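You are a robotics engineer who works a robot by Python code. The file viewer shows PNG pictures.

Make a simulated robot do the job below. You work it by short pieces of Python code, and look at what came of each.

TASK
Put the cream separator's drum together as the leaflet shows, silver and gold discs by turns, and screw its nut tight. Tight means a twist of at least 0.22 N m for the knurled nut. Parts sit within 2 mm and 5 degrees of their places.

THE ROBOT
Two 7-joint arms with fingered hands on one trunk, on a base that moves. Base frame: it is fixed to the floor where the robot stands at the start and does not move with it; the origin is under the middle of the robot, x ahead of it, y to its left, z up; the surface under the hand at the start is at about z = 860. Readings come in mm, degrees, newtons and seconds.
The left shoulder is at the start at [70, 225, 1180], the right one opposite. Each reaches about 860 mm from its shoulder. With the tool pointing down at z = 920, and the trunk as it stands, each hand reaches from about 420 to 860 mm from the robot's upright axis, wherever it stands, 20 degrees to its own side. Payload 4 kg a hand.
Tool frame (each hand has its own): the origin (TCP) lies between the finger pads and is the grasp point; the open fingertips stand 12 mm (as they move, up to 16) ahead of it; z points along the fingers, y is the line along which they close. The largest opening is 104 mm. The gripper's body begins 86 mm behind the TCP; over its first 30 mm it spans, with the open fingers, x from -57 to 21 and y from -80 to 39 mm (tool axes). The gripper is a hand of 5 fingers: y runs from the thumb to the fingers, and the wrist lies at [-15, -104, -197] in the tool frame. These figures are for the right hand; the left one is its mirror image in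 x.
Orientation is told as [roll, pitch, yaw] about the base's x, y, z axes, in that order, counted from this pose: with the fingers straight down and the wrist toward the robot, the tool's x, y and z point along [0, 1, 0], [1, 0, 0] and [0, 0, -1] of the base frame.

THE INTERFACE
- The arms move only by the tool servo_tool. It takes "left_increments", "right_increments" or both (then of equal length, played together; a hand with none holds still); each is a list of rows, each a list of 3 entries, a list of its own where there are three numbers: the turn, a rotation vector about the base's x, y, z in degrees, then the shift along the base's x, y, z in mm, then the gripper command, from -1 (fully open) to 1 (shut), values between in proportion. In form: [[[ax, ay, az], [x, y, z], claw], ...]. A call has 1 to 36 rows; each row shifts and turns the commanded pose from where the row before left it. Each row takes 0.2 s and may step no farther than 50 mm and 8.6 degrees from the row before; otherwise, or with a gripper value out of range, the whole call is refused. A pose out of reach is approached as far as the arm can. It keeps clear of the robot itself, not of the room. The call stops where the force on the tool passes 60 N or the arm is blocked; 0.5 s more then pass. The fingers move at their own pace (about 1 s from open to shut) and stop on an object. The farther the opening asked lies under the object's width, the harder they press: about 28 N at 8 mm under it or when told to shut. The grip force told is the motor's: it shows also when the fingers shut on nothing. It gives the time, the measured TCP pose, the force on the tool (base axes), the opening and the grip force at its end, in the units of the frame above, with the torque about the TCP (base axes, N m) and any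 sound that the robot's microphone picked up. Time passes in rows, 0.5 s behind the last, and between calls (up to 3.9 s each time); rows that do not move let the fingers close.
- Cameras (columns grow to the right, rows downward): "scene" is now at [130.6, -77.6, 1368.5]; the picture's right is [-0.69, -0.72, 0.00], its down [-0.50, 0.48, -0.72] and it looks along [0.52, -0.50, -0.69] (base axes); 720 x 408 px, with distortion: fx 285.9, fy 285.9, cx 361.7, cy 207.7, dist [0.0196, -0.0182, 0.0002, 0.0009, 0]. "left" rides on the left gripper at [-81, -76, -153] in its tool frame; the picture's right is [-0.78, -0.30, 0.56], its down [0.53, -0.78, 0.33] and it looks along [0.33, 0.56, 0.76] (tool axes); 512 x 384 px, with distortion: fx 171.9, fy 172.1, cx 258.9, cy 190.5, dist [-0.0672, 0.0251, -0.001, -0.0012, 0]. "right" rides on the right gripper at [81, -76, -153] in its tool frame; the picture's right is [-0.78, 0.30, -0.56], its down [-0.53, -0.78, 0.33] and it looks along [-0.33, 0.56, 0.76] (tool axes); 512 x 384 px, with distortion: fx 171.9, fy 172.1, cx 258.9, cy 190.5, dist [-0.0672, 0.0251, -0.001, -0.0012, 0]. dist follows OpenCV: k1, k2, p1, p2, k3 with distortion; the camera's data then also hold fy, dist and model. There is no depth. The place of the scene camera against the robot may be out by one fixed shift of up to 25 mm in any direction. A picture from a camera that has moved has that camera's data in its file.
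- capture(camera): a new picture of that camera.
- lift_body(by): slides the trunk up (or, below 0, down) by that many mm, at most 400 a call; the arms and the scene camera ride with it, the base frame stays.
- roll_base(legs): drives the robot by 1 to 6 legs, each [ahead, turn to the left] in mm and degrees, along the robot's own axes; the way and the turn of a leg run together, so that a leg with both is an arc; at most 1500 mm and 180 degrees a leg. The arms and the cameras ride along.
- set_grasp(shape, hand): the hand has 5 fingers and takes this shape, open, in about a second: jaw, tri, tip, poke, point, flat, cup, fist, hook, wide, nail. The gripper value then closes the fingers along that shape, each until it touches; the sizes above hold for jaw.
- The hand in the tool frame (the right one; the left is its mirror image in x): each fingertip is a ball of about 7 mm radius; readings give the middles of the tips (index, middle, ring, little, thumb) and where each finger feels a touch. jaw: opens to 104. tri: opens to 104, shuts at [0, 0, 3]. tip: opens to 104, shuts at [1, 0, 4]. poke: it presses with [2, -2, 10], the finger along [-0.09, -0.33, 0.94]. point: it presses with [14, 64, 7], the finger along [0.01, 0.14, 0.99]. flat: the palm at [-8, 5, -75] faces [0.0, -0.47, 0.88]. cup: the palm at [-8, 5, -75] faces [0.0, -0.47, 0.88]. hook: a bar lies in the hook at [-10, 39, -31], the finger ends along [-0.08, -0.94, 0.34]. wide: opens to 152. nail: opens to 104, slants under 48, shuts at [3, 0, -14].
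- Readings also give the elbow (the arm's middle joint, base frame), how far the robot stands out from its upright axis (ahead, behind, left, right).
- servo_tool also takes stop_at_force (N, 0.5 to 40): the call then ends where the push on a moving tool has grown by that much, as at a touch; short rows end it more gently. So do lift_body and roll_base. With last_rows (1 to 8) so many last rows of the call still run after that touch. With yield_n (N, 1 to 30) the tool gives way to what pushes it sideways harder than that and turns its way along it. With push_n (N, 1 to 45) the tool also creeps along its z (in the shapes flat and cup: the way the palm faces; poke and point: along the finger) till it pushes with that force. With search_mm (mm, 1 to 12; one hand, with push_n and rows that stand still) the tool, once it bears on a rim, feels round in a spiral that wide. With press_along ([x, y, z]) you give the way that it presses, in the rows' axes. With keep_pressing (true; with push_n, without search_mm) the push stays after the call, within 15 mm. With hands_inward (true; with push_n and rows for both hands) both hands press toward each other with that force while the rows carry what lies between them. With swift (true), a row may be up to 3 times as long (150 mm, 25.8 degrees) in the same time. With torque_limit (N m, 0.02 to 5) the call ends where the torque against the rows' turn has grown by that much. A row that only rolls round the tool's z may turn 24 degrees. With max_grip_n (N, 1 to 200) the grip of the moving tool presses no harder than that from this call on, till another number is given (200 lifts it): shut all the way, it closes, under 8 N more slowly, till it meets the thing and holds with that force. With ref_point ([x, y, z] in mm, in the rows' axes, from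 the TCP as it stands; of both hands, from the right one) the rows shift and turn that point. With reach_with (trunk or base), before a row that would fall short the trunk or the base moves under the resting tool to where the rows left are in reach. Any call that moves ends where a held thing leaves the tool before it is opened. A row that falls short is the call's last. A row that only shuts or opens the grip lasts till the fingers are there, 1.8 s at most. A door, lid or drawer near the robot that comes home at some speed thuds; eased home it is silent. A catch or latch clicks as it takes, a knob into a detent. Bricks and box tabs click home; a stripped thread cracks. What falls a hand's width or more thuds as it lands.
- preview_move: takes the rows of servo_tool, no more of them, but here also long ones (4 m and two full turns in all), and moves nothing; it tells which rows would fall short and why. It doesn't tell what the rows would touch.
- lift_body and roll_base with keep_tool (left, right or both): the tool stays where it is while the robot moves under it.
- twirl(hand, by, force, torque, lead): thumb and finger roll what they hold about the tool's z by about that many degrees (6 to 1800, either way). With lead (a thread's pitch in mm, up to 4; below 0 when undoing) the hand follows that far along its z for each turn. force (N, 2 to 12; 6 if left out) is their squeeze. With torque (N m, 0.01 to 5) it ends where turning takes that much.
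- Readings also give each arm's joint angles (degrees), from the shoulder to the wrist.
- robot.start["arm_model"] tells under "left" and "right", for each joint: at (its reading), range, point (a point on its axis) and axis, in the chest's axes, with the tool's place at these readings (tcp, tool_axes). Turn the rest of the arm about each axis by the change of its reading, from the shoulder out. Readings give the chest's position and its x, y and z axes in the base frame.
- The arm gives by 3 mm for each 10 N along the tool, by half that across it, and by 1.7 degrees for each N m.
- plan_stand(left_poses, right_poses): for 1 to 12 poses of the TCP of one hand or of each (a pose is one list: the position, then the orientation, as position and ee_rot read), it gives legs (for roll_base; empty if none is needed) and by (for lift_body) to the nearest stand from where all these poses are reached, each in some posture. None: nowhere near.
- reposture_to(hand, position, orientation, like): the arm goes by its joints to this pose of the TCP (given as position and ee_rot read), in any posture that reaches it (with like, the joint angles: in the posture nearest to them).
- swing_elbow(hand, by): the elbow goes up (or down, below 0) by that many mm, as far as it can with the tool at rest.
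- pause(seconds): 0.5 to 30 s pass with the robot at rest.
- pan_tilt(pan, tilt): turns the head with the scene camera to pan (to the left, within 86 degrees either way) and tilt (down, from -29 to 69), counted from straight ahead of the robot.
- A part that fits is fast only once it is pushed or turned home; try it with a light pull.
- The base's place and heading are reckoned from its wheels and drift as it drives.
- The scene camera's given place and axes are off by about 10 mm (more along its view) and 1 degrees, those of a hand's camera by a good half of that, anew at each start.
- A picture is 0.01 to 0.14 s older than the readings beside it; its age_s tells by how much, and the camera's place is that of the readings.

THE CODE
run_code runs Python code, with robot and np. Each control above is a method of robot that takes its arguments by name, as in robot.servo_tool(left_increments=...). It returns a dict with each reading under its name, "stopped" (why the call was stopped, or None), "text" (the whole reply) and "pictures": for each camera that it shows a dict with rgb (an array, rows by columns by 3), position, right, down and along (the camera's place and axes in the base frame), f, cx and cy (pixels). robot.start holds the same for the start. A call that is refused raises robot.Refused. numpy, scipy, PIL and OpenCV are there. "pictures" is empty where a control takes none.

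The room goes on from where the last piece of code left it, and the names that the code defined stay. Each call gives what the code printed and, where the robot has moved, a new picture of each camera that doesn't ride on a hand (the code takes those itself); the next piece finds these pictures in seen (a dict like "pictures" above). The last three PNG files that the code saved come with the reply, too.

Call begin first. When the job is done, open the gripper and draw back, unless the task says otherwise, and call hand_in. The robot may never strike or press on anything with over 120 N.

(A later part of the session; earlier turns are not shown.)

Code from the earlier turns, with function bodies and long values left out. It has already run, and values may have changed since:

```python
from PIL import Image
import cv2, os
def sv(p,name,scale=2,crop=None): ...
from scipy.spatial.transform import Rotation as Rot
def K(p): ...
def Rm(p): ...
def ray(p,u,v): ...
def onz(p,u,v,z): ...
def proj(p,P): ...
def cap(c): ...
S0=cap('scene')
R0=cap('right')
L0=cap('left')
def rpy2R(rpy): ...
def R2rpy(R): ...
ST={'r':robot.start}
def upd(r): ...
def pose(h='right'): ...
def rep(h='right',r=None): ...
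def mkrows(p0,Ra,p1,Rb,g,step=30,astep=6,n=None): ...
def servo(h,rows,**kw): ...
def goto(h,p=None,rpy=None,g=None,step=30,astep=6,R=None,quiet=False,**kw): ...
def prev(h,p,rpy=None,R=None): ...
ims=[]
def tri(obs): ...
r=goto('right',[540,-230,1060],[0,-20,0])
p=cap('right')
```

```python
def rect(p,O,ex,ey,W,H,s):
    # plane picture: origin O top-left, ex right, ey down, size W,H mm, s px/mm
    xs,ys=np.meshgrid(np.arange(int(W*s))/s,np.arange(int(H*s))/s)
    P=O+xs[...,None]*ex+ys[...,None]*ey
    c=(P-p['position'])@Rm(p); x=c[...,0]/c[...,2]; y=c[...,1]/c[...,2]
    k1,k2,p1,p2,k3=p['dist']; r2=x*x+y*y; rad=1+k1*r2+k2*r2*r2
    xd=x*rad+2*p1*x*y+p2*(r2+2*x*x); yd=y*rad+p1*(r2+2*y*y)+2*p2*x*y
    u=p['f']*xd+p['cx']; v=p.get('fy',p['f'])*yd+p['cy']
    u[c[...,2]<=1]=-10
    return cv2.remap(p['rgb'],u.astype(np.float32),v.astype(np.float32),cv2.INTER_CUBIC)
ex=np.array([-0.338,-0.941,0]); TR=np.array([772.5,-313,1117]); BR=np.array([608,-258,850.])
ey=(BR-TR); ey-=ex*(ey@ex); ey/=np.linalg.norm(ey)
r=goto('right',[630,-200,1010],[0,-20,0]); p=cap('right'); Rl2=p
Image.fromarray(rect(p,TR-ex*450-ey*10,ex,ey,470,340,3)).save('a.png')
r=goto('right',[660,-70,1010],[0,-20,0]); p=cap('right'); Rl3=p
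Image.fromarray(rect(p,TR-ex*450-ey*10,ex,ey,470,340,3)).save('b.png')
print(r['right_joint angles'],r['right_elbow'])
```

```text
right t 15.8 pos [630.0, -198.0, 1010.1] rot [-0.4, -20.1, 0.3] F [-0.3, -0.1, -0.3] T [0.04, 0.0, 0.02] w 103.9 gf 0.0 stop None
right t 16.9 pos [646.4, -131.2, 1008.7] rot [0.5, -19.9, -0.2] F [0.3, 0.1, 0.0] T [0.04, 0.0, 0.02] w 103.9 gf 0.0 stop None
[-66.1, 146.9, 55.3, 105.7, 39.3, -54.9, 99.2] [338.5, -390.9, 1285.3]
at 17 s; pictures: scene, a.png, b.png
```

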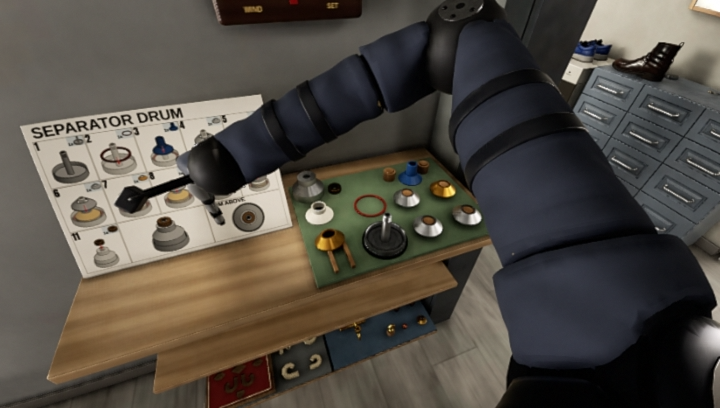

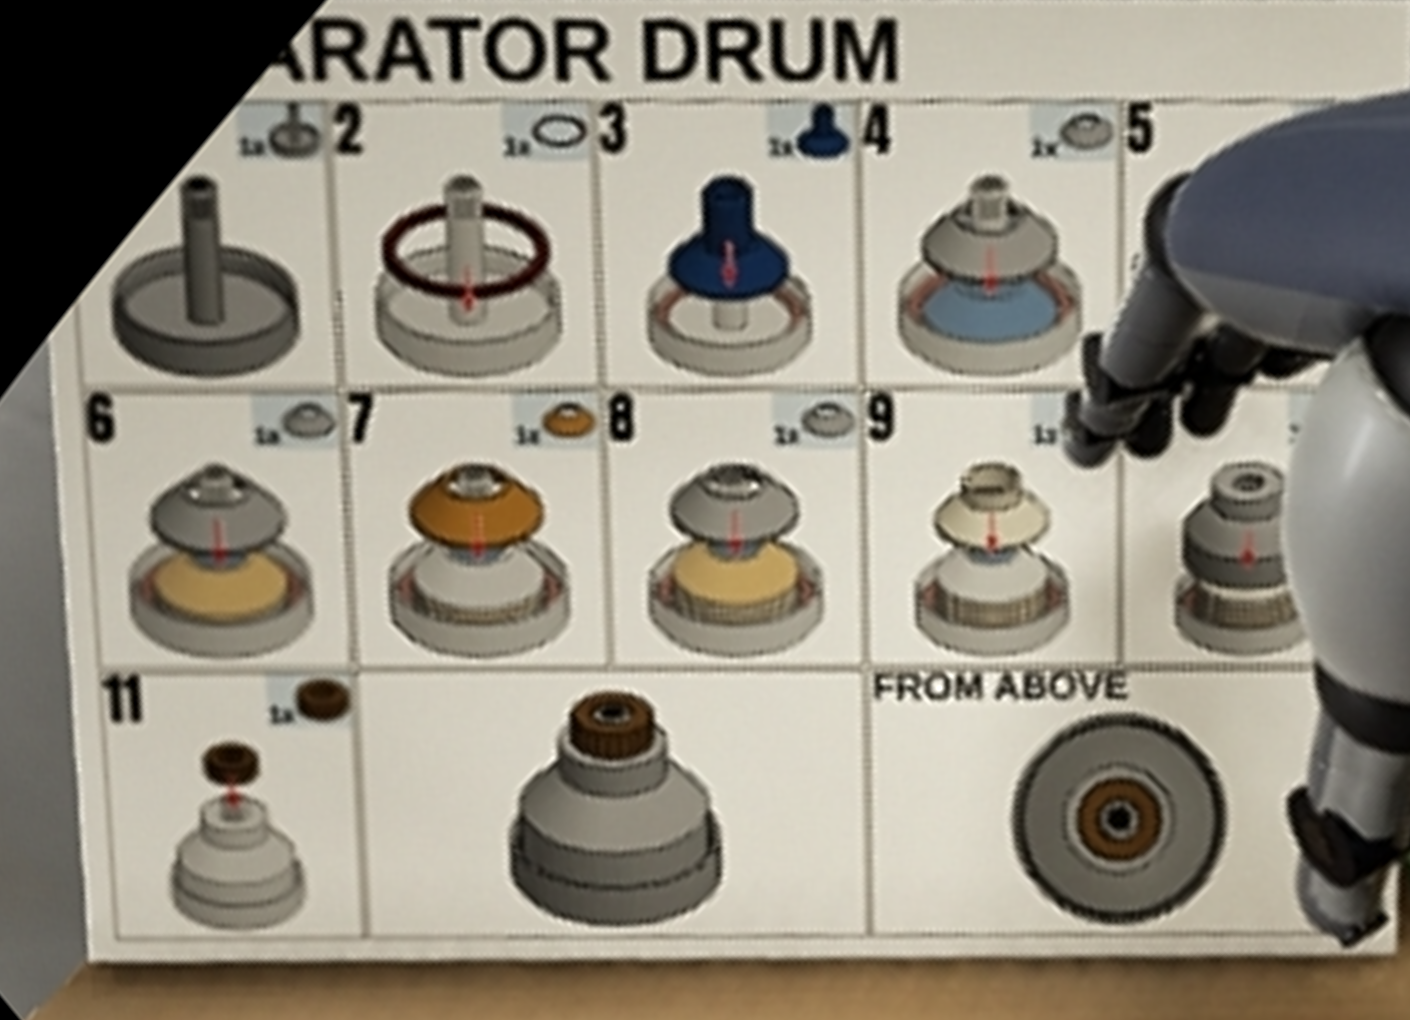

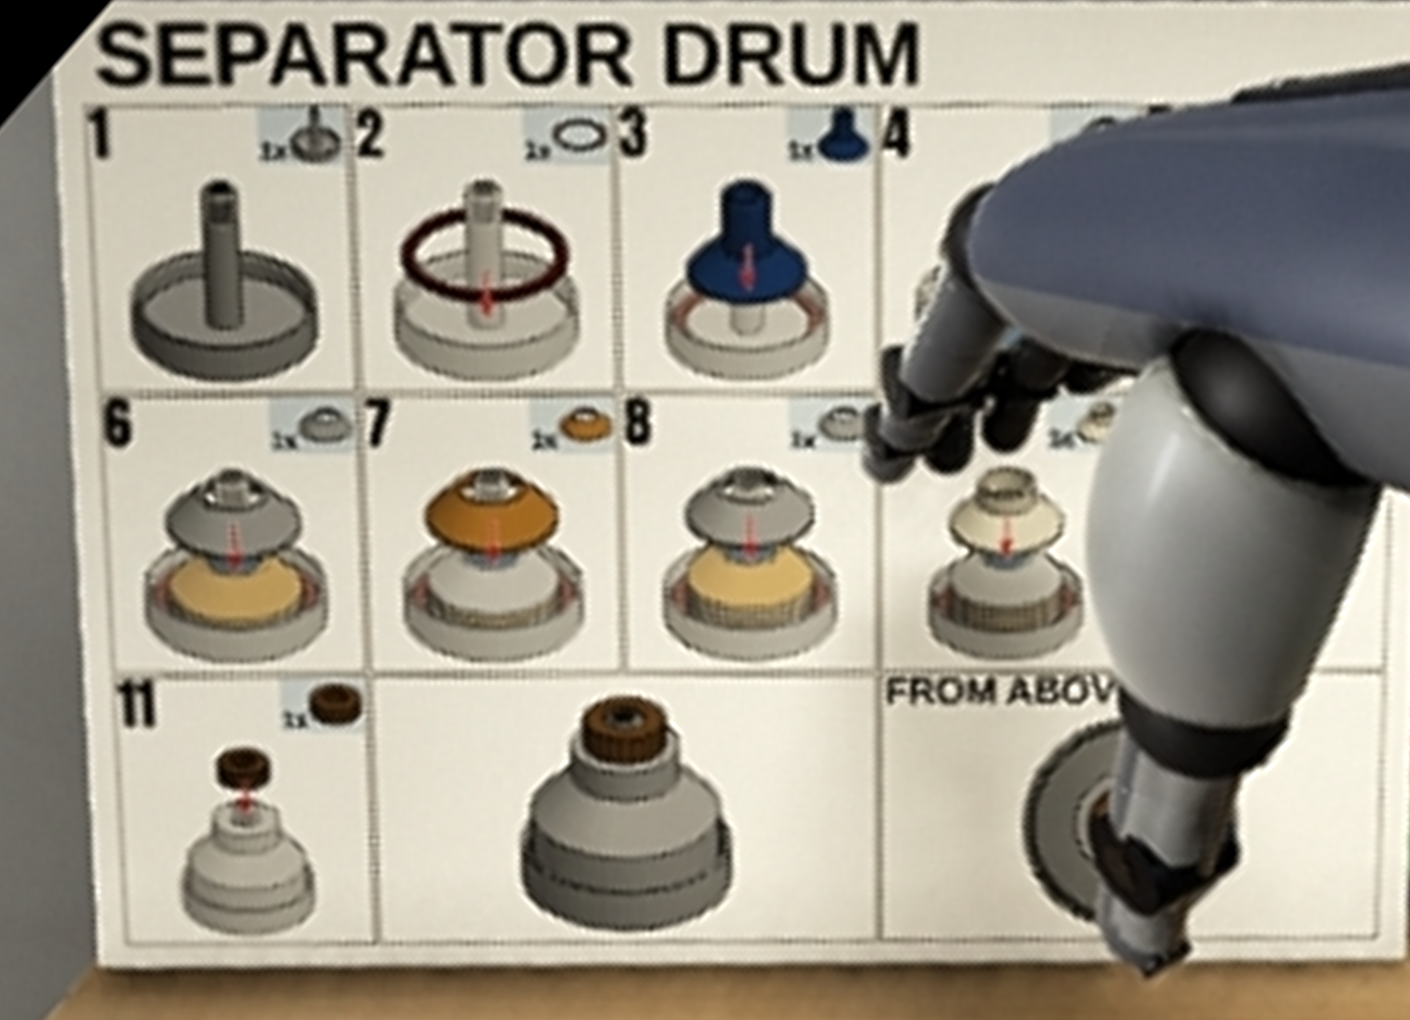

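```python
print(r['text'][:600])
r=goto('right',[560,-300,1050],[0,-10,0])
r=goto('right',[520,-420,1030],[0,0,-20])
print(r['right_joint angles'],r['right_elbow'])
r=upd(robot.pause(seconds=1)); rep()
V=[]
def shot(name=None,scale=2.5):
    r=robot.capture(camera='right'); p=r['pictures']['right']
    if 'right_position' in r: upd(r)
    p['tcp'],p['Rt']=pose('right'); V.append(p)
    if name: sv(p,name,scale)
    return p
p=shot('a.png')
print(robot.capture(camera='right')['text'])
```

```text
t: 16.9
left_position: [450.3, 298.2, 1150.2]
left_ee_rot: [0.0, 0.0, 0.0]
left_wrist_force: [-0.4, -0.3, 0.0]
left_torque: [-0.01, 0.01, 0.01]
left_gripper_width: 103.7
left_gripper_force: 0.0
left_shape: jaw
left_fingertips: [[-5.9, 57.8, 3.2], [10.8, 59.3, 3.4], [28.0, 60.1, 0.1], [42.3, 56.9, -19.1], [-0.4, -58.1, 1.7]]
left_joint angles: [88.9, 71.3, -52.9, 124.4, 80.8, -96.8, 48.7]
left_elbow: [192.3, 531.0, 1190.4]
right_position: [646.4, -131.2, 1008.7]
right_ee_rot: [0.5, -19.9, -0.2]
right_wrist_force: [0.3, 0.1, 0.0]
right_torque: [0.04, 0.0, 0.02]
right_gripper_width: 103.9
right_g
right t 18.7 pos [562.5, -301.4, 1054.7] rot [0.0, -10.1, 0.2] F [0.8, 0.1, -0.1] T [0.01, 0.02, 0.0] w 103.9 gf 0.0 stop None
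right t 20.2 pos [519.0, -421.2, 1029.8] rot [-0.2, 0.0, -20.0] F [-0.2, -0.7, 0.2] T [0.01, -0.02, 0.0] w 103.9 gf 0.0 stop None
[-32.9, 106.5, 32.5, 112.3, 70.4, -62.1, 60.3] [137.0, -537.2, 1259.2]
right t 21.2 pos [519.0, -420.7, 1029.8] rot [-0.4, 0.0, -20.0] F [-0.4, 0.1, -0.3] T [-0.02, 0.01, 0.02] w 103.9 gf 0.0 stop None
taken
at 21 s; pictures: scene, a.png
```

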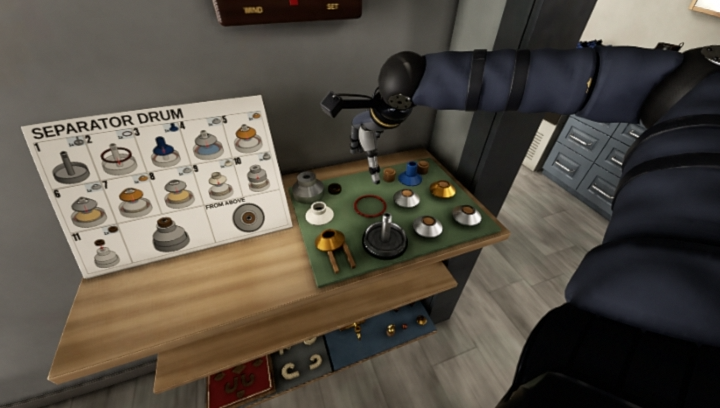

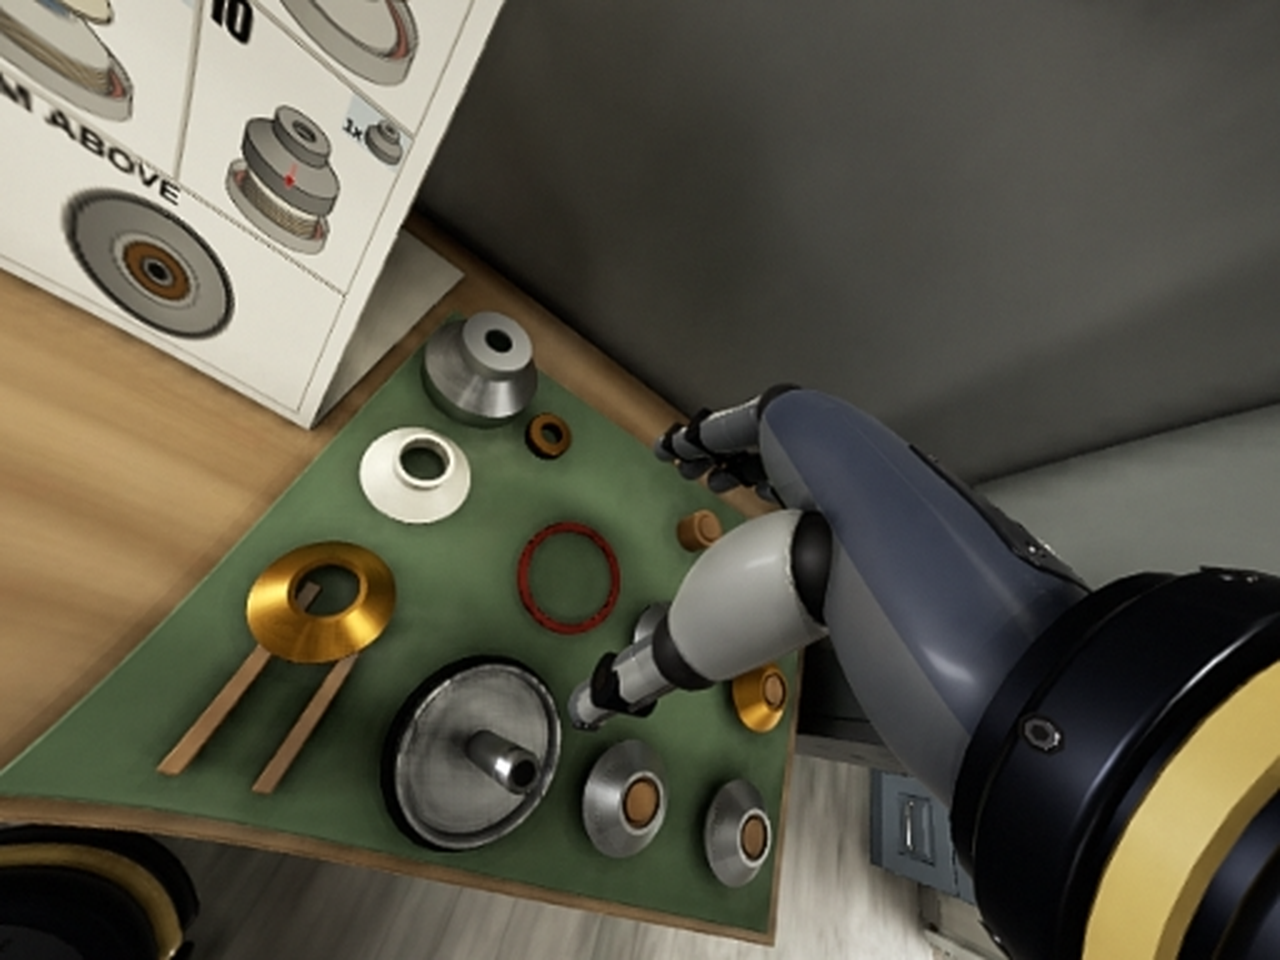

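```python
def settle(h='right',s=0.6):
    return upd(robot.pause(seconds=s))
for i,(P,rpy) in enumerate([([470,-480,1000],[0,0,-20]),([500,-590,985],[0,0,-20]),([560,-560,975],[0,0,-50])]):
    r=goto('right',P,rpy); settle(); rep(); print(ST['r']['right_joint angles'],ST['r']['right_elbow'])
    shot('abc'[i]+'.png')
```

```text
right t 22.2 pos [468.9, -478.0, 999.1] rot [0.3, -0.2, -20.1] F [0.4, 0.3, 0.0] T [0.01, -0.02, -0.01] w 103.9 gf 0.0 stop None
right t 22.8 pos [469.2, -477.6, 999.0] rot [0.2, -0.1, -20.1] F [0.1, -0.4, -0.1] T [0.01, -0.02, -0.02] w 103.9 gf 0.0 stop None
[-24.5, 83.9, 31.5, 115.5, 62.5, -71.3, 44.9] [72.9, -553.2, 1151.3]
right t 24.1 pos [501.1, -591.5, 986.8] rot [0.2, 0.0, -20.0] F [-0.1, -0.3, 1.3] T [-0.01, -0.02, 0.0] w 103.9 gf 0.0 stop None
right t 24.7 pos [500.9, -591.1, 987.0] rot [0.0, -0.1, -20.1] F [-0.5, -0.1, 0.2] T [-0.02, 0.01, 0.02] w 103.9 gf 0.0 stop None
[-24.0, 89.1, 25.2, 91.5, 74.2, -57.0, 25.6] [88.7, -558.0, 1177.1]
right t 26.1 pos [562.6, -562.4, 973.3] rot [0.0, 0.3, -50.0] F [-0.3, 0.0, 0.5] T [0.02, 0.0, -0.03] w 103.9 gf 0.1 stop None
right t 26.7 pos [562.2, -562.5, 973.6] rot [0.0, 0.3, -49.8] F [1.0, 0.2, 0.2] T [0.03, -0.04, 0.06] w 103.9 gf 0.0 stop None
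[-45.5, 115.5, 26.3, 87.0, 71.7, -55.5, 76.9] [191.6, -518.8, 1270.0]
at 27 s; pictures: scene, a.png, b.png, c.png
```

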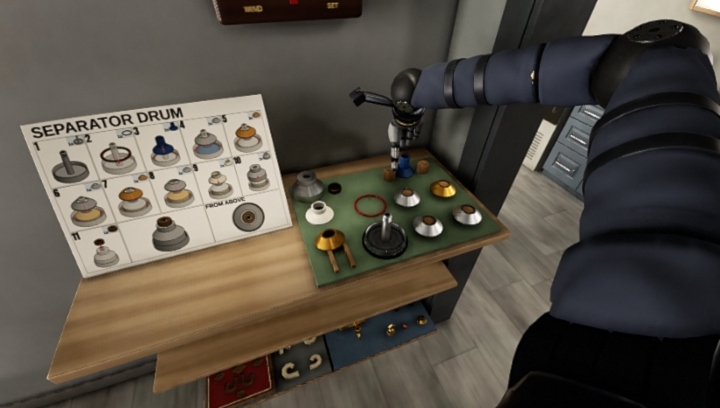

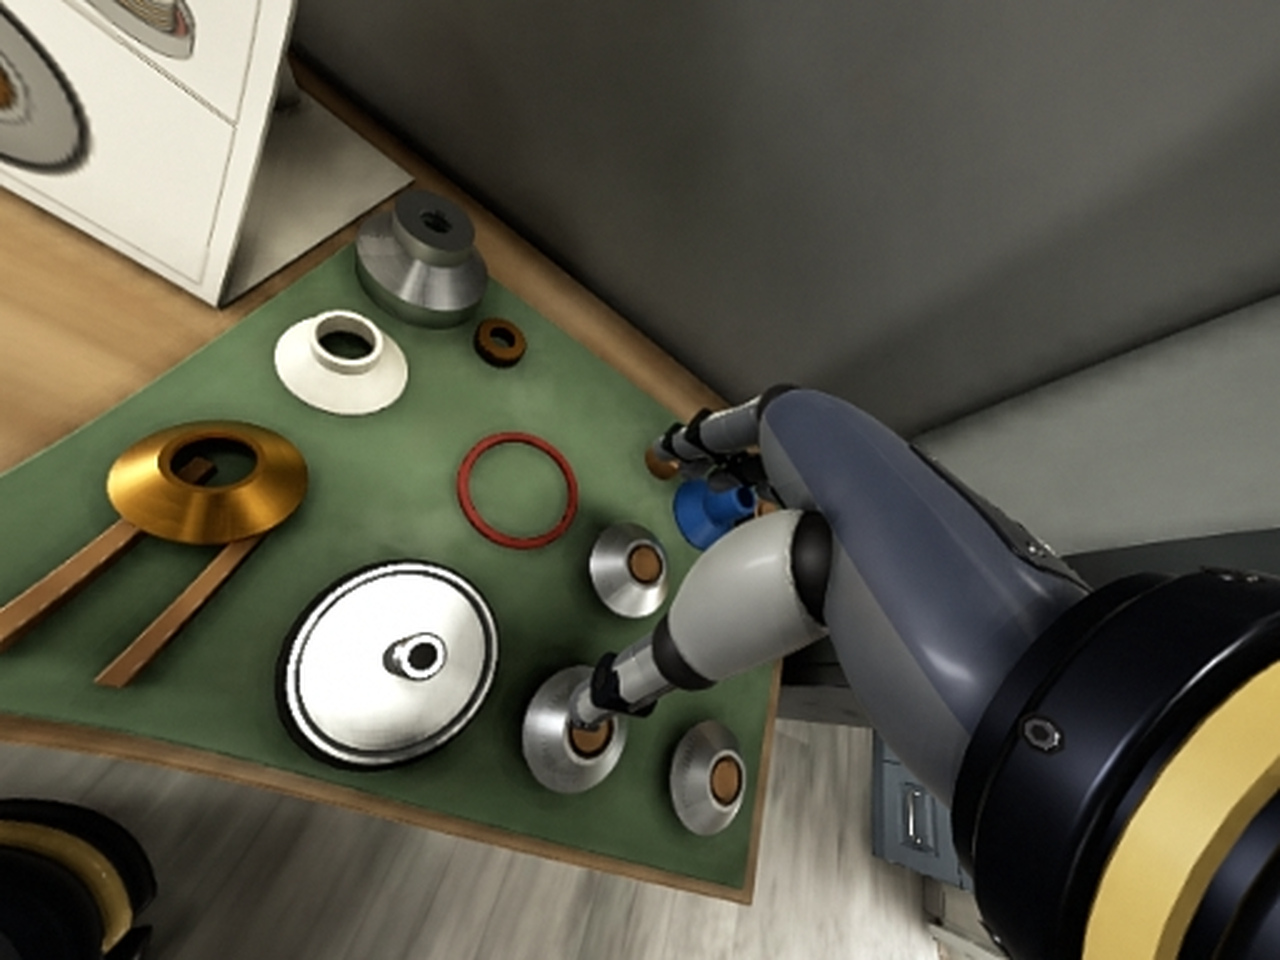

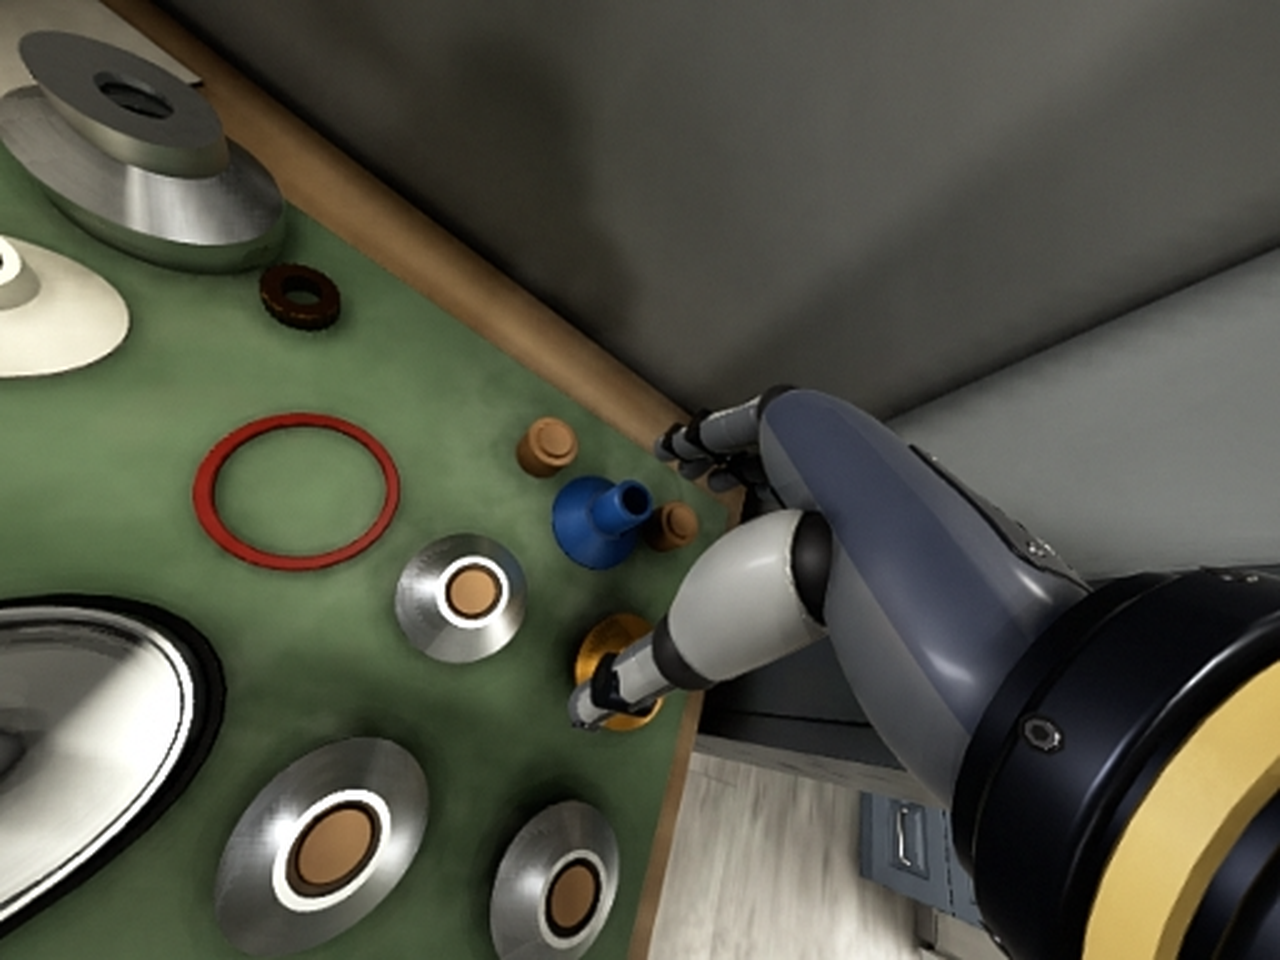

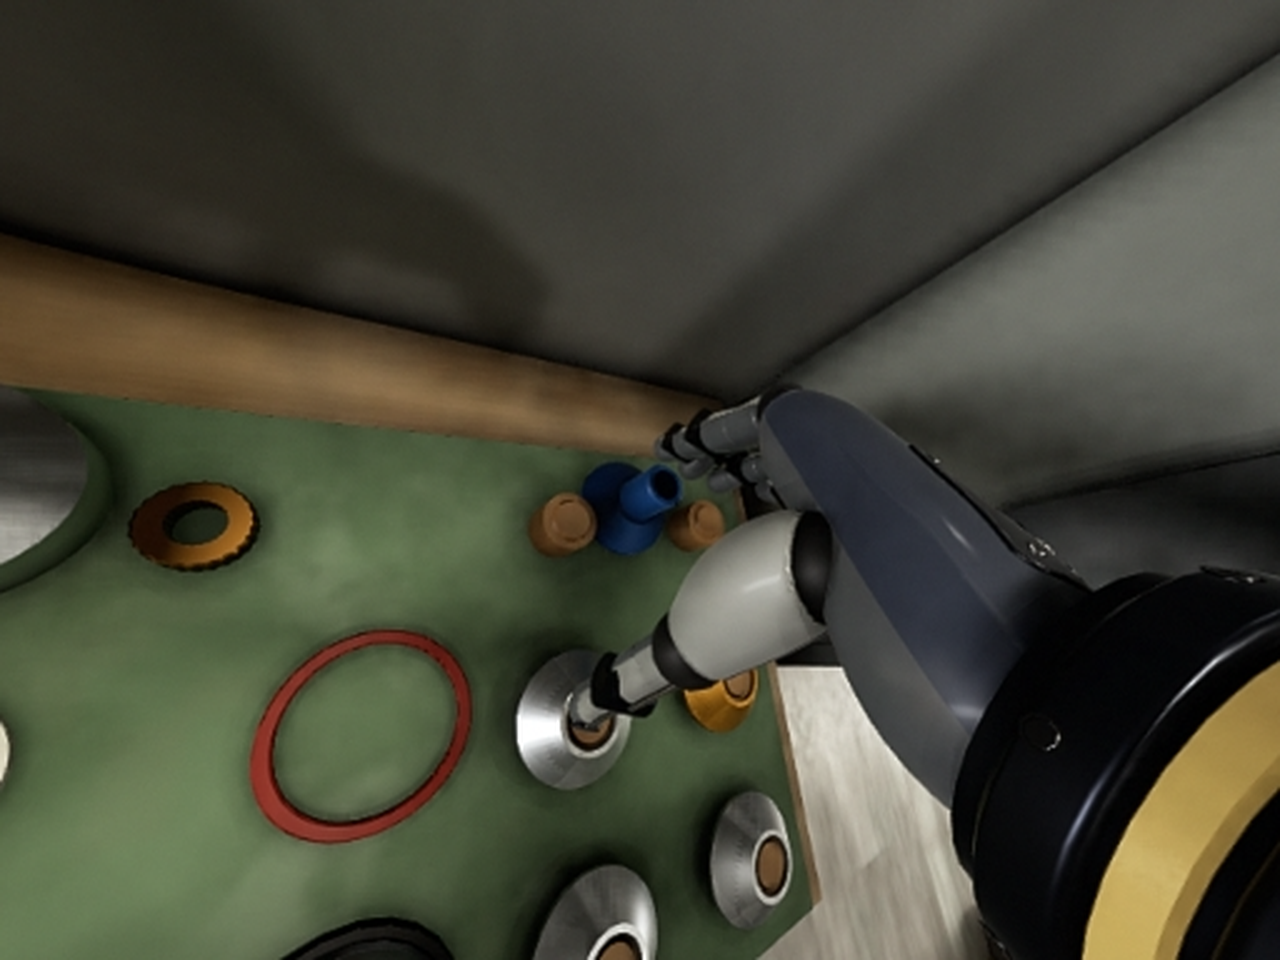

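```python
r=goto('right',[500,-450,1040],[0,0,-25])
RP=[[436,-400,880,0,0,-20],[436,-400,990,0,0,-20],[555,-455,855,0,0,-20],[578,-640,880,0,0,-40],[702,-356,895,0,0,-10],[518,-298,865,0,0,-20],[365,-618,865,0,0,-40],[470,-655,865,0,0,-40],[669,-422,855,0,0,-20],[608,-330,875,0,0,-20]]
print(robot.plan_stand(right_poses=RP)['text'])
print(robot.plan_stand(right_poses=RP,left_poses=[[436,-400,890,0,0,-80]])['text'])
print(robot.plan_stand(right_poses=RP,left_poses=[[436,-400,890,-40,0,-20]])['text'])
AM=robot.start['arm_model']
def FK(h,q,chest=None):
    m=AM[h]; T=np.eye(4); pts=[]
    for i in range(7):
        a=np.array(m['axis'][i]);a/=np.linalg.norm(a);p=np.array(m['point'][i])
        pts.append(T[:3,:3]@p+T[:3,3])
        Rr=Rot.from_rotvec(a*np.radians(q[i]-m['at'][i])).as_matrix()
        Ti=np.eye(4);Ti[:3,:3]=Rr;Ti[:3,3]=p-Rr@p; T=T@Ti
    tcp=T[:3,:3]@np.array(m['tcp'])+T[:3,3]; Rt=T[:3,:3]@np.array(m['tool_axes']).T
    if chest is None: chest=(np.array(ST['r']['chest position']),np.array(ST['r']['chest axes']).T)
    c,Rc=chest
    return Rc@tcp+c,Rc@Rt,np.array([Rc@x+c for x in pts])
print(FK('right',ST['r']['right_joint angles'])[0],pose()[0])
# side wall / post
print('wall corner',tri([(V[1],782/2.5,660/2.5),(V[2],703/2.5,688/2.5)]))
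```

```text
right t 28.1 pos [499.7, -449.1, 1039.7] rot [0.0, -0.1, -25.2] F [0.8, 0.1, 0.0] T [0.06, 0.03, -0.01] w 103.9 gf 0.1 stop None
legs: [[75.0, 0.0]]
by: 0.0
legs: [[0.0, -45.0], [106.1, 0.0], [0.0, 30.0]]
by: 0.0
legs: [[0.0, -90.0], [75.0, 0.0], [0.0, 90.0]]
by: -100.0
[ 498.14490509 -449.4382297  1041.09653978] [ 499.7 -449.1 1039.7]
wall corner (array([ 436.82314978, -746.20019178,  838.48295698]), [[-0.9, -2.1], [0.9, 2.6]])
at 28 s; pictures: scene
```

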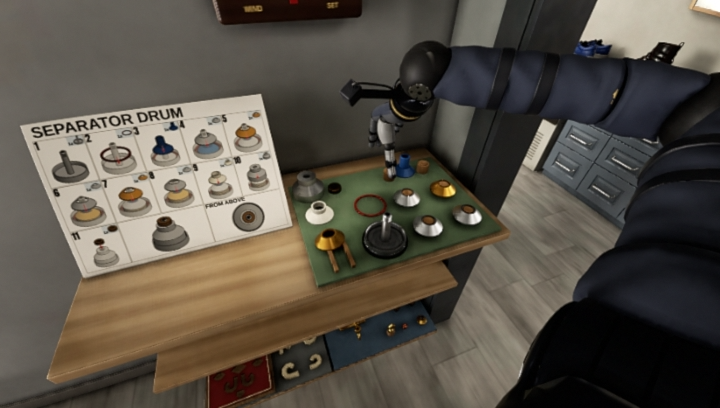

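```python
r=goto('right',[480,-400,1080],[0,0,-20])
B0=ST['r']['robot x, y, heading']
r=upd(robot.roll_base(legs=[[0,-40],[70,0],[0,20]]))
print(r['text'])
r=upd(robot.pan_tilt(pan=-20,tilt=48))
```

```text
right t 29.2 pos [477.7, -398.7, 1079.6] rot [-0.1, -0.3, -19.8] F [0.5, 0.2, -0.2] T [0.0, 0.01, 0.01] w 103.9 gf 0.0 stop None
t: 33.8
left_position: [581.4, 66.1, 1151.3]
left_ee_rot: [0.0, 0.1, -21.3]
left_wrist_force: [0.3, 0.1, 0.7]
left_torque: [0.0, 0.01, 0.02]
left_gripper_width: 103.7
left_gripper_force: 0.0
left_shape: jaw
left_fingertips: [[-5.9, 57.8, 3.2], [10.8, 59.3, 3.4], [28.0, 60.1, 0.1], [42.3, 56.9, -19.1], [-0.4, -58.1, 1.7]]
left_joint angles: [89.0, 71.1, -52.7, 124.2, 80.8, -97.1, 48.6]
left_elbow: [429.0, 375.9, 1189.5]
right_position: [352.2, -592.8, 1079.9]
right_ee_rot: [0.0, 0.0, -41.1]
right_wrist_force: [0.1, 0.6, 0.2]
right_torque: [0.01, 0.03, 0.0]
right_gripper_width: 103.9
right_gripper_force: 0.1
right_shape: jaw
right_fingertips: [[6.9, 58.2, 3.2], [-10.9, 59.3, 3.4], [-27.5, 59.8, 0.0], [-42.6, 56.9, -18.3], [0.3, -59.0, 1.8]]
right_joint angles: [-17.4, 103.6, 28.8, 120.1, 75.2, -72.6, 59.9]
right_elbow: [-40.1, -592.5, 1256.7]
trunk travel left (down, up): [-674.0, 266.0]
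robot x, y, heading: [54.2, -44.0, -21.2]
stands out: [549.0, 270.0, 607.0, 619.0]
chest position: [54.6, -47.3, 1179.6]
chest axes: [[0.9315, -0.3638, 0.0001], [0.3638, 0.9315, 0.0003], [-0.0002, -0.0002, 1.0]]
head pan, tilt: [-40.0, 43.0]
at 35 s; pictures: scene
```

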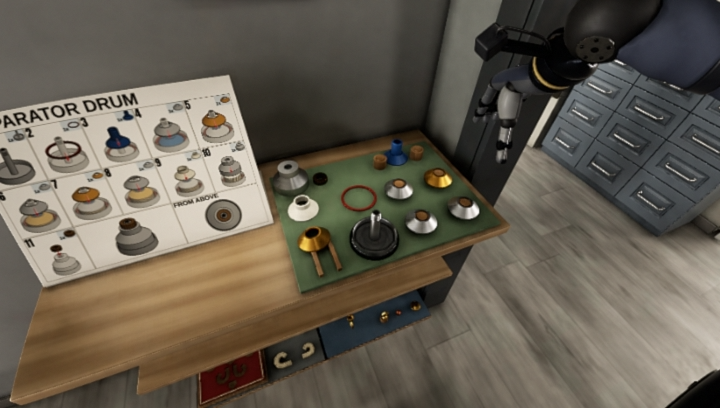

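```python
def mosaic(ims,name,cols=2,scale=1.4):
    ims=[cv2.resize(i,None,fx=scale,fy=scale,interpolation=cv2.INTER_CUBIC) for i in ims]
    while len(ims)%cols: ims.append(np.zeros_like(ims[0]))
    Image.fromarray(np.vstack([np.hstack(ims[i:i+cols]) for i in range(0,len(ims),cols)])).save(name)
NOLD=len(V)
plan=[([410,-570,990],[0,0,-30]),([420,-470,985],[0,0,-45]),([440,-400,1000],[0,0,-20]),([520,-400,985],[0,0,10]),([610,-400,970],[0,0,-10]),([570,-500,960],[0,0,15]),([540,-600,960],[0,0,-25]),([500,-500,1000],[0,0,-65])]
for P,rpy in plan:
    r=goto('right',P,rpy,quiet=True); settle(); rep(); print('   ',ST['r']['right_joint angles'],ST['r']['right_elbow'])
    shot()
    if r['stopped']: break
mosaic([v['rgb'] for v in V[NOLD:NOLD+4]],'a.png'); mosaic([v['rgb'] for v in V[NOLD+4:NOLD+8]],'b.png')
```

```text
right t 37.0 pos [411.3, -569.3, 990.1] rot [-0.2, -0.1, -30.1] F [-0.7, 0.1, 0.7] T [0.04, 0.01, -0.03] w 103.9 gf 0.1 stop None
    [-37.6, 114.7, 28.1, 116.6, 67.4, -49.6, 65.0] [25.0, -594.4, 1286.3]
right t 39.0 pos [421.2, -469.6, 984.4] rot [0.4, -0.2, -44.8] F [-0.1, 0.6, -0.3] T [0.01, -0.01, 0.03] w 103.9 gf 0.1 stop None
    [-45.8, 131.2, 37.4, 126.8, 62.6, -64.4, 104.5] [111.4, -570.9, 1326.9]
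right t 41.1 pos [440.3, -402.0, 999.7] rot [-0.3, 0.2, -19.9] F [0.9, -0.3, -0.4] T [0.03, -0.03, 0.03] w 103.9 gf 0.0 stop None
    [-45.2, 135.0, 40.9, 128.1, 64.6, -52.7, 87.9] [127.4, -555.8, 1338.1]
right t 43.2 pos [520.3, -399.9, 984.6] rot [0.2, 0.4, 9.8] F [0.1, 0.0, 0.1] T [0.02, -0.04, 0.02] w 103.9 gf 0.0 stop None
    [-54.0, 139.7, 42.3, 107.4, 88.1, -29.5, 36.4] [167.8, -552.3, 1319.7]
right t 45.0 pos [589.1, -400.5, 976.1] rot [0.2, -0.2, -5.9] F [-0.2, -1.2, 0.9] T [0.01, 0.0, -0.06] w 103.9 gf 0.1 stop None
    [-66.1, 146.8, 54.4, 94.9, 76.6, -40.8, 56.3] [224.7, -532.8, 1285.2]
right t 46.8 pos [570.5, -497.9, 958.6] rot [-0.1, -0.2, 15.1] F [0.0, -0.8, -0.6] T [0.02, 0.02, 0.03] w 103.9 gf 0.1 stop None
    [-66.9, 137.7, 48.4, 83.0, 118.4, -31.1, -11.0] [183.6, -563.7, 1264.6]
right t 49.2 pos [537.8, -603.7, 959.5] rot [-0.1, 0.1, -25.3] F [-1.0, 0.4, -0.5] T [0.0, 0.02, -0.03] w 103.9 gf 0.1 stop None
    [-55.4, 139.5, 27.8, 86.0, 90.6, -28.2, 50.3] [169.1, -554.2, 1311.6]
right t 51.7 pos [501.9, -500.2, 1002.0] rot [0.0, -0.1, -65.1] F [0.4, -0.2, -0.2] T [0.03, -0.01, 0.0] w 103.9 gf 0.1 stop None
    [-54.8, 144.3, 45.5, 103.9, 75.4, -72.5, 110.0] [189.0, -537.0, 1324.6]
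at 52 s; pictures: scene, a.png, b.png
```

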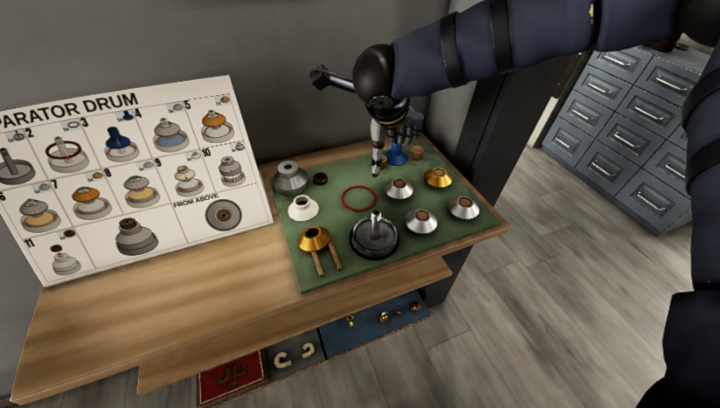

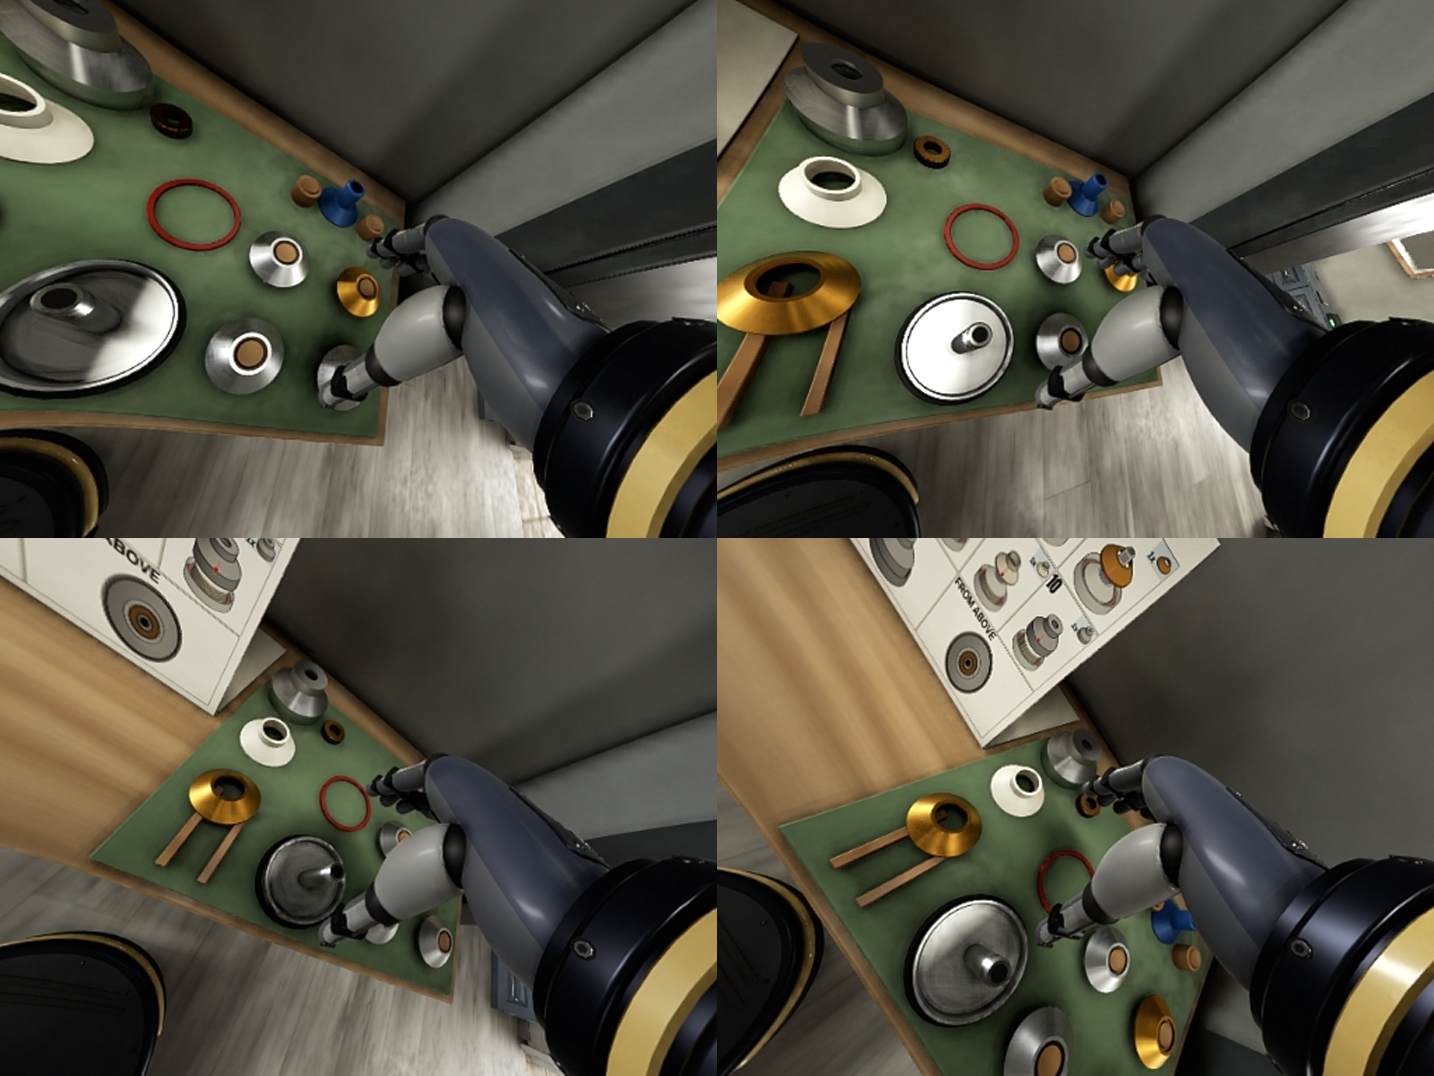

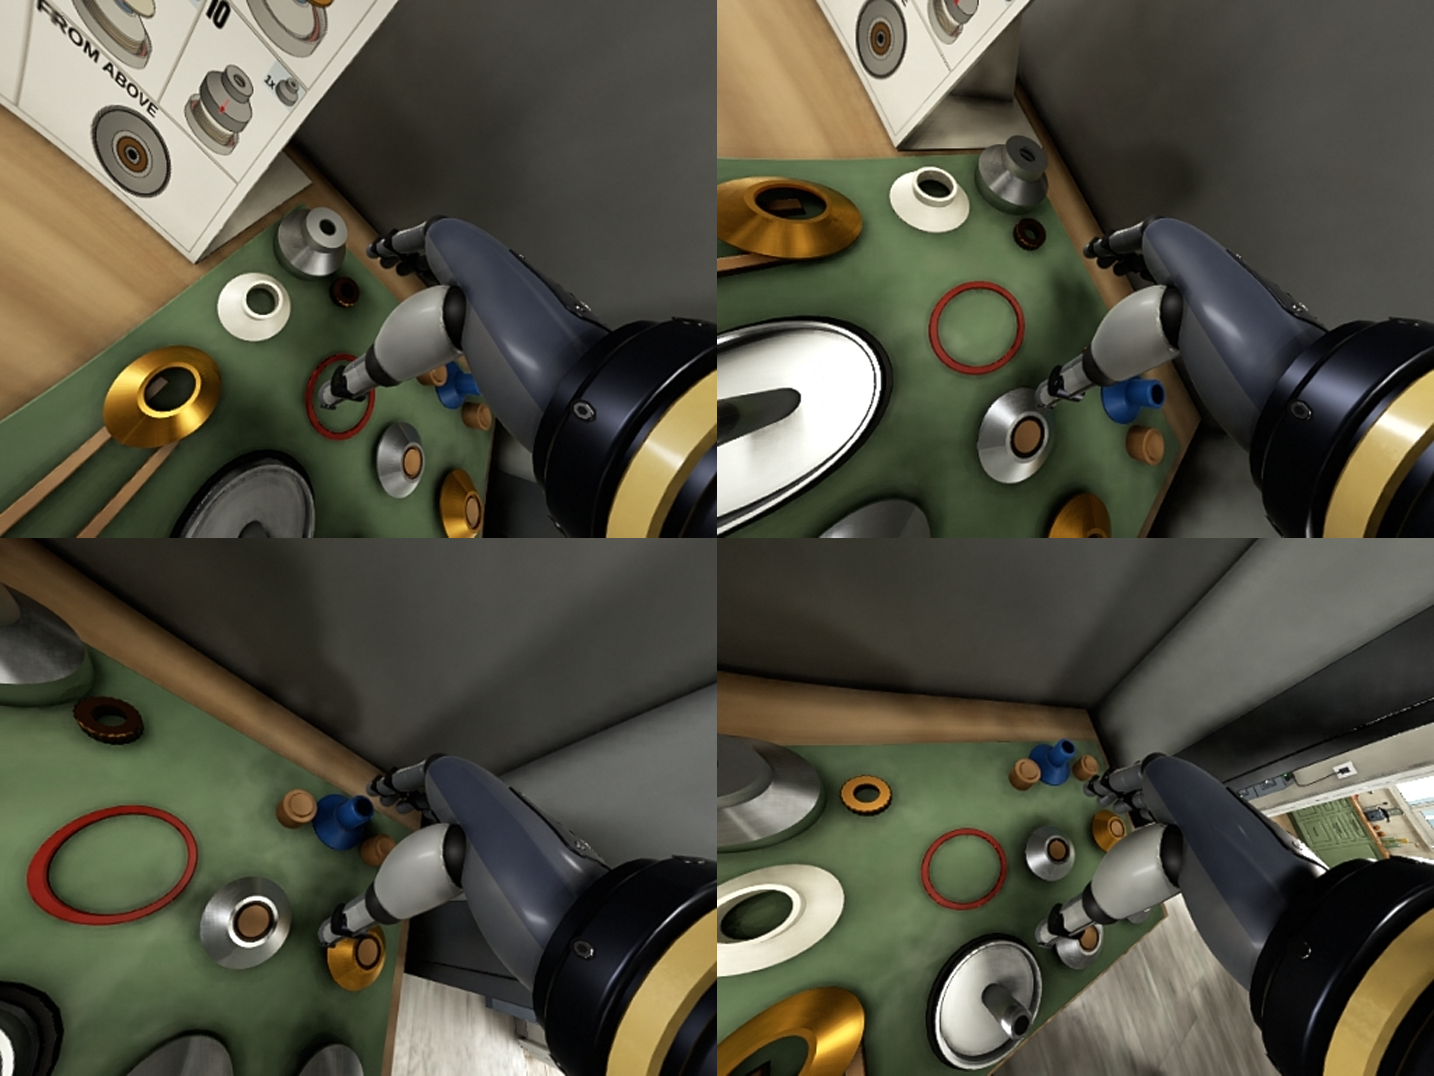

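```python
from scipy.optimize import least_squares
def IK(h,P,Rt,q0,w=0.05,chest=None):
    lo,hi=np.array(AM[h]['range']).T
    def f(q):
        t,R,_=FK(h,q,chest)
        return np.r_[t-P,Rot.from_matrix(R@Rt.T).as_rotvec(degrees=True)*3,w*(q-q0)]
    s=least_squares(f,np.clip(q0,lo+3,hi-3),bounds=(lo+2,hi-2))
    return s.x,np.linalg.norm(s.fun[:6])
q0=np.array([50,55,-50,110,70,-85,30.])
for P in RP:
    q,e=IK('right',np.array(P[:3]),rpy2R(P[3:]),q0)
    print(P,q.round(0),round(e,1),FK('right',q)[2][3].round(0))
q,e=IK('right',np.array([480,-450,1040]),rpy2R([0,0,-25]),q0);print(q.round(0),e)
```

```text
[436, -400, 880, 0, 0, -20] [ 40.  50. -52. 126.  31. -84.  59.] 0.1 [  92. -564. 1015.]
[436, -400, 990, 0, 0, -20] [ 56.  49. -48. 129.  47. -97.  59.] 0.1 [ 130. -578. 1063.]
[555, -455, 855, 0, 0, -20] [ 50.  39. -55.  96.  34. -72.  46.] 0.1 [ 163. -541. 1016.]
[578, -640, 880, 0, 0, -40] [ 60.  41. -54.  68.  40. -66.  42.] 0.1 [ 179. -556. 1059.]
[702, -356, 895, 0, 0, -10] [ 68.  13. -63.  61.  41. -65.  34.] 0.1 [ 301. -444. 1063.]
[518, -298, 865, 0, 0, -20] [ 49.  27. -63. 111.  23. -91.  64.] 0.1 [ 205. -492.  986.]
[365, -618, 865, 0, 0, -40] [ 35.  79. -50. 113.  42. -59.  63.] 0.1 [ -27. -602. 1120.]
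[470, -655, 865, 0, 0, -40] [ 45.  58. -47.  90.  42. -65.  47.] 0.0 [  70. -588. 1057.]
[669, -422, 855, 0, 0, -20] [ 62.  20. -62.  67.  35. -65.  42.] 0.1 [ 265. -477. 1038.]
[608, -330, 875, 0, 0, -20] [ 57.  21. -63.  90.  28. -81.  56.] 0.1 [ 250. -477. 1017.]
[ 65.  48. -48. 116.  51. -98.  54.] 0.04703333417968523
at 52 s; pictures: none, as the robot has not moved
```

```python
r=goto('right',[460,-480,1040],[0,0,-25]); print(r['right_joint angles'],r['right_elbow'])
r=upd(robot.swing_elbow(hand='right',by=-240)); rep(); print(r['right_joint angles'],r['right_elbow']); print(r['text'][-400:])
```

```text
right t 53.6 pos [458.5, -478.6, 1038.0] rot [-0.1, -0.2, -24.6] F [-0.1, -0.5, -0.1] T [0.01, 0.0, -0.05] w 103.9 gf 0.1 stop None
[-44.5, 126.1, 44.5, 118.1, 73.4, -55.7, 70.5] [88.7, -581.0, 1316.5]
right t 54.7 pos [459.0, -479.2, 1038.9] rot [0.0, -0.1, -24.7] F [0.3, 0.3, -0.1] T [0.0, 0.0, 0.01] w 103.9 gf 0.1 stop None
[-64.6, 119.0, 70.0, 118.2, 68.3, -68.6, 65.7] [87.6, -605.1, 1253.3]
68.6, 65.7]
right_elbow: [87.6, -605.1, 1253.3]
right hand out of reach, approached as far as the arm can: row 1
trunk travel left (down, up): [-674.0, 266.0]
robot x, y, heading: [54.2, -44.0, -21.2]
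stands out: [609.0, 270.0, 607.0, 578.0]
chest position: [53.3, -47.4, 1180.2]
chest axes: [[0.9315, -0.3638, -0.0003], [0.3638, 0.9315, 0.0003], [0.0002, -0.0003, 1.0]]
head pan, tilt: [-19.9, 48.0]
at 55 s; pictures: scene
```

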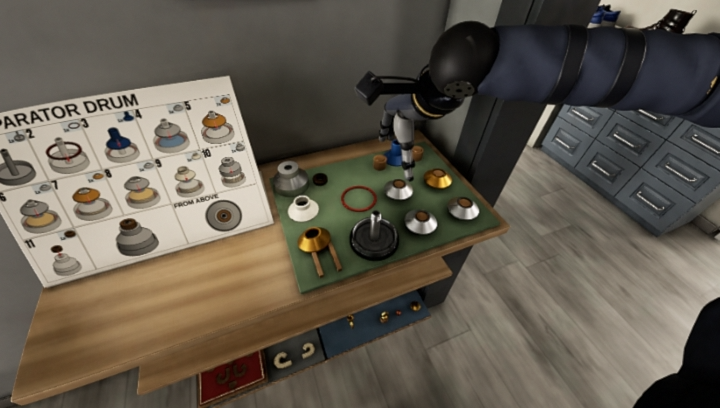

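```python
def NL(P): 
    P=np.array(P); return np.array([P[...,0]*0.941-P[...,1]*0.338,-P[...,0]*0.338-P[...,1]*0.941,P[...,2]]).T
r=goto('right',[400,-480,1070],[0,0,-25]); qa=np.array(r['right_joint angles']); print(qa)
Pt=[400,-480,1070]
qb,e=IK('right',np.array(Pt),rpy2R([0,0,-25]),np.array([60,70,-48,120,60,-95,54.])); print(qb.round(0),e)
for s in np.linspace(0,1,9):
    t,R,pts=FK('right',qa+(qb-qa)*s); print(NL(t).round(0),NL(pts[3]).round(0),NL(pts[5]).round(0))
```

```text
right t 55.9 pos [398.5, -477.3, 1070.7] rot [-0.2, 0.4, -24.9] F [0.3, 0.7, -0.5] T [-0.01, 0.04, 0.0] w 103.9 gf 0.2 stop None
[-47.8 111.5  60.4 127.   75.2 -71.4  63.6]
[ 67.  65. -44. 127.  64. -96.  54.] 0.007202982550433779
[ 536.  314. 1070.] [ 230.  555. 1263.] [ 432.  319. 1267.]
[ 526.  374. 1080.] [ 189.  567. 1257.] [ 418.  358. 1275.]
[ 511.  415. 1080.] [ 158.  576. 1237.] [ 404.  390. 1275.]
[ 500.  436. 1072.] [ 142.  581. 1207.] [ 395.  412. 1268.]
[ 497.  437. 1061.] [ 142.  582. 1173.] [ 393.  421. 1258.]
[ 502.  420. 1051.] [ 158.  579. 1144.] [ 399.  415. 1250.]
[ 514.  391. 1049.] [ 188.  573. 1124.] [ 411.  395. 1247.]
[ 527.  354. 1055.] [ 227.  562. 1119.] [ 424.  363. 1253.]
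[ 539.  316. 1070.] [ 269.  548. 1131.] [ 433.  322. 1267.]
at 56 s; pictures: scene
```

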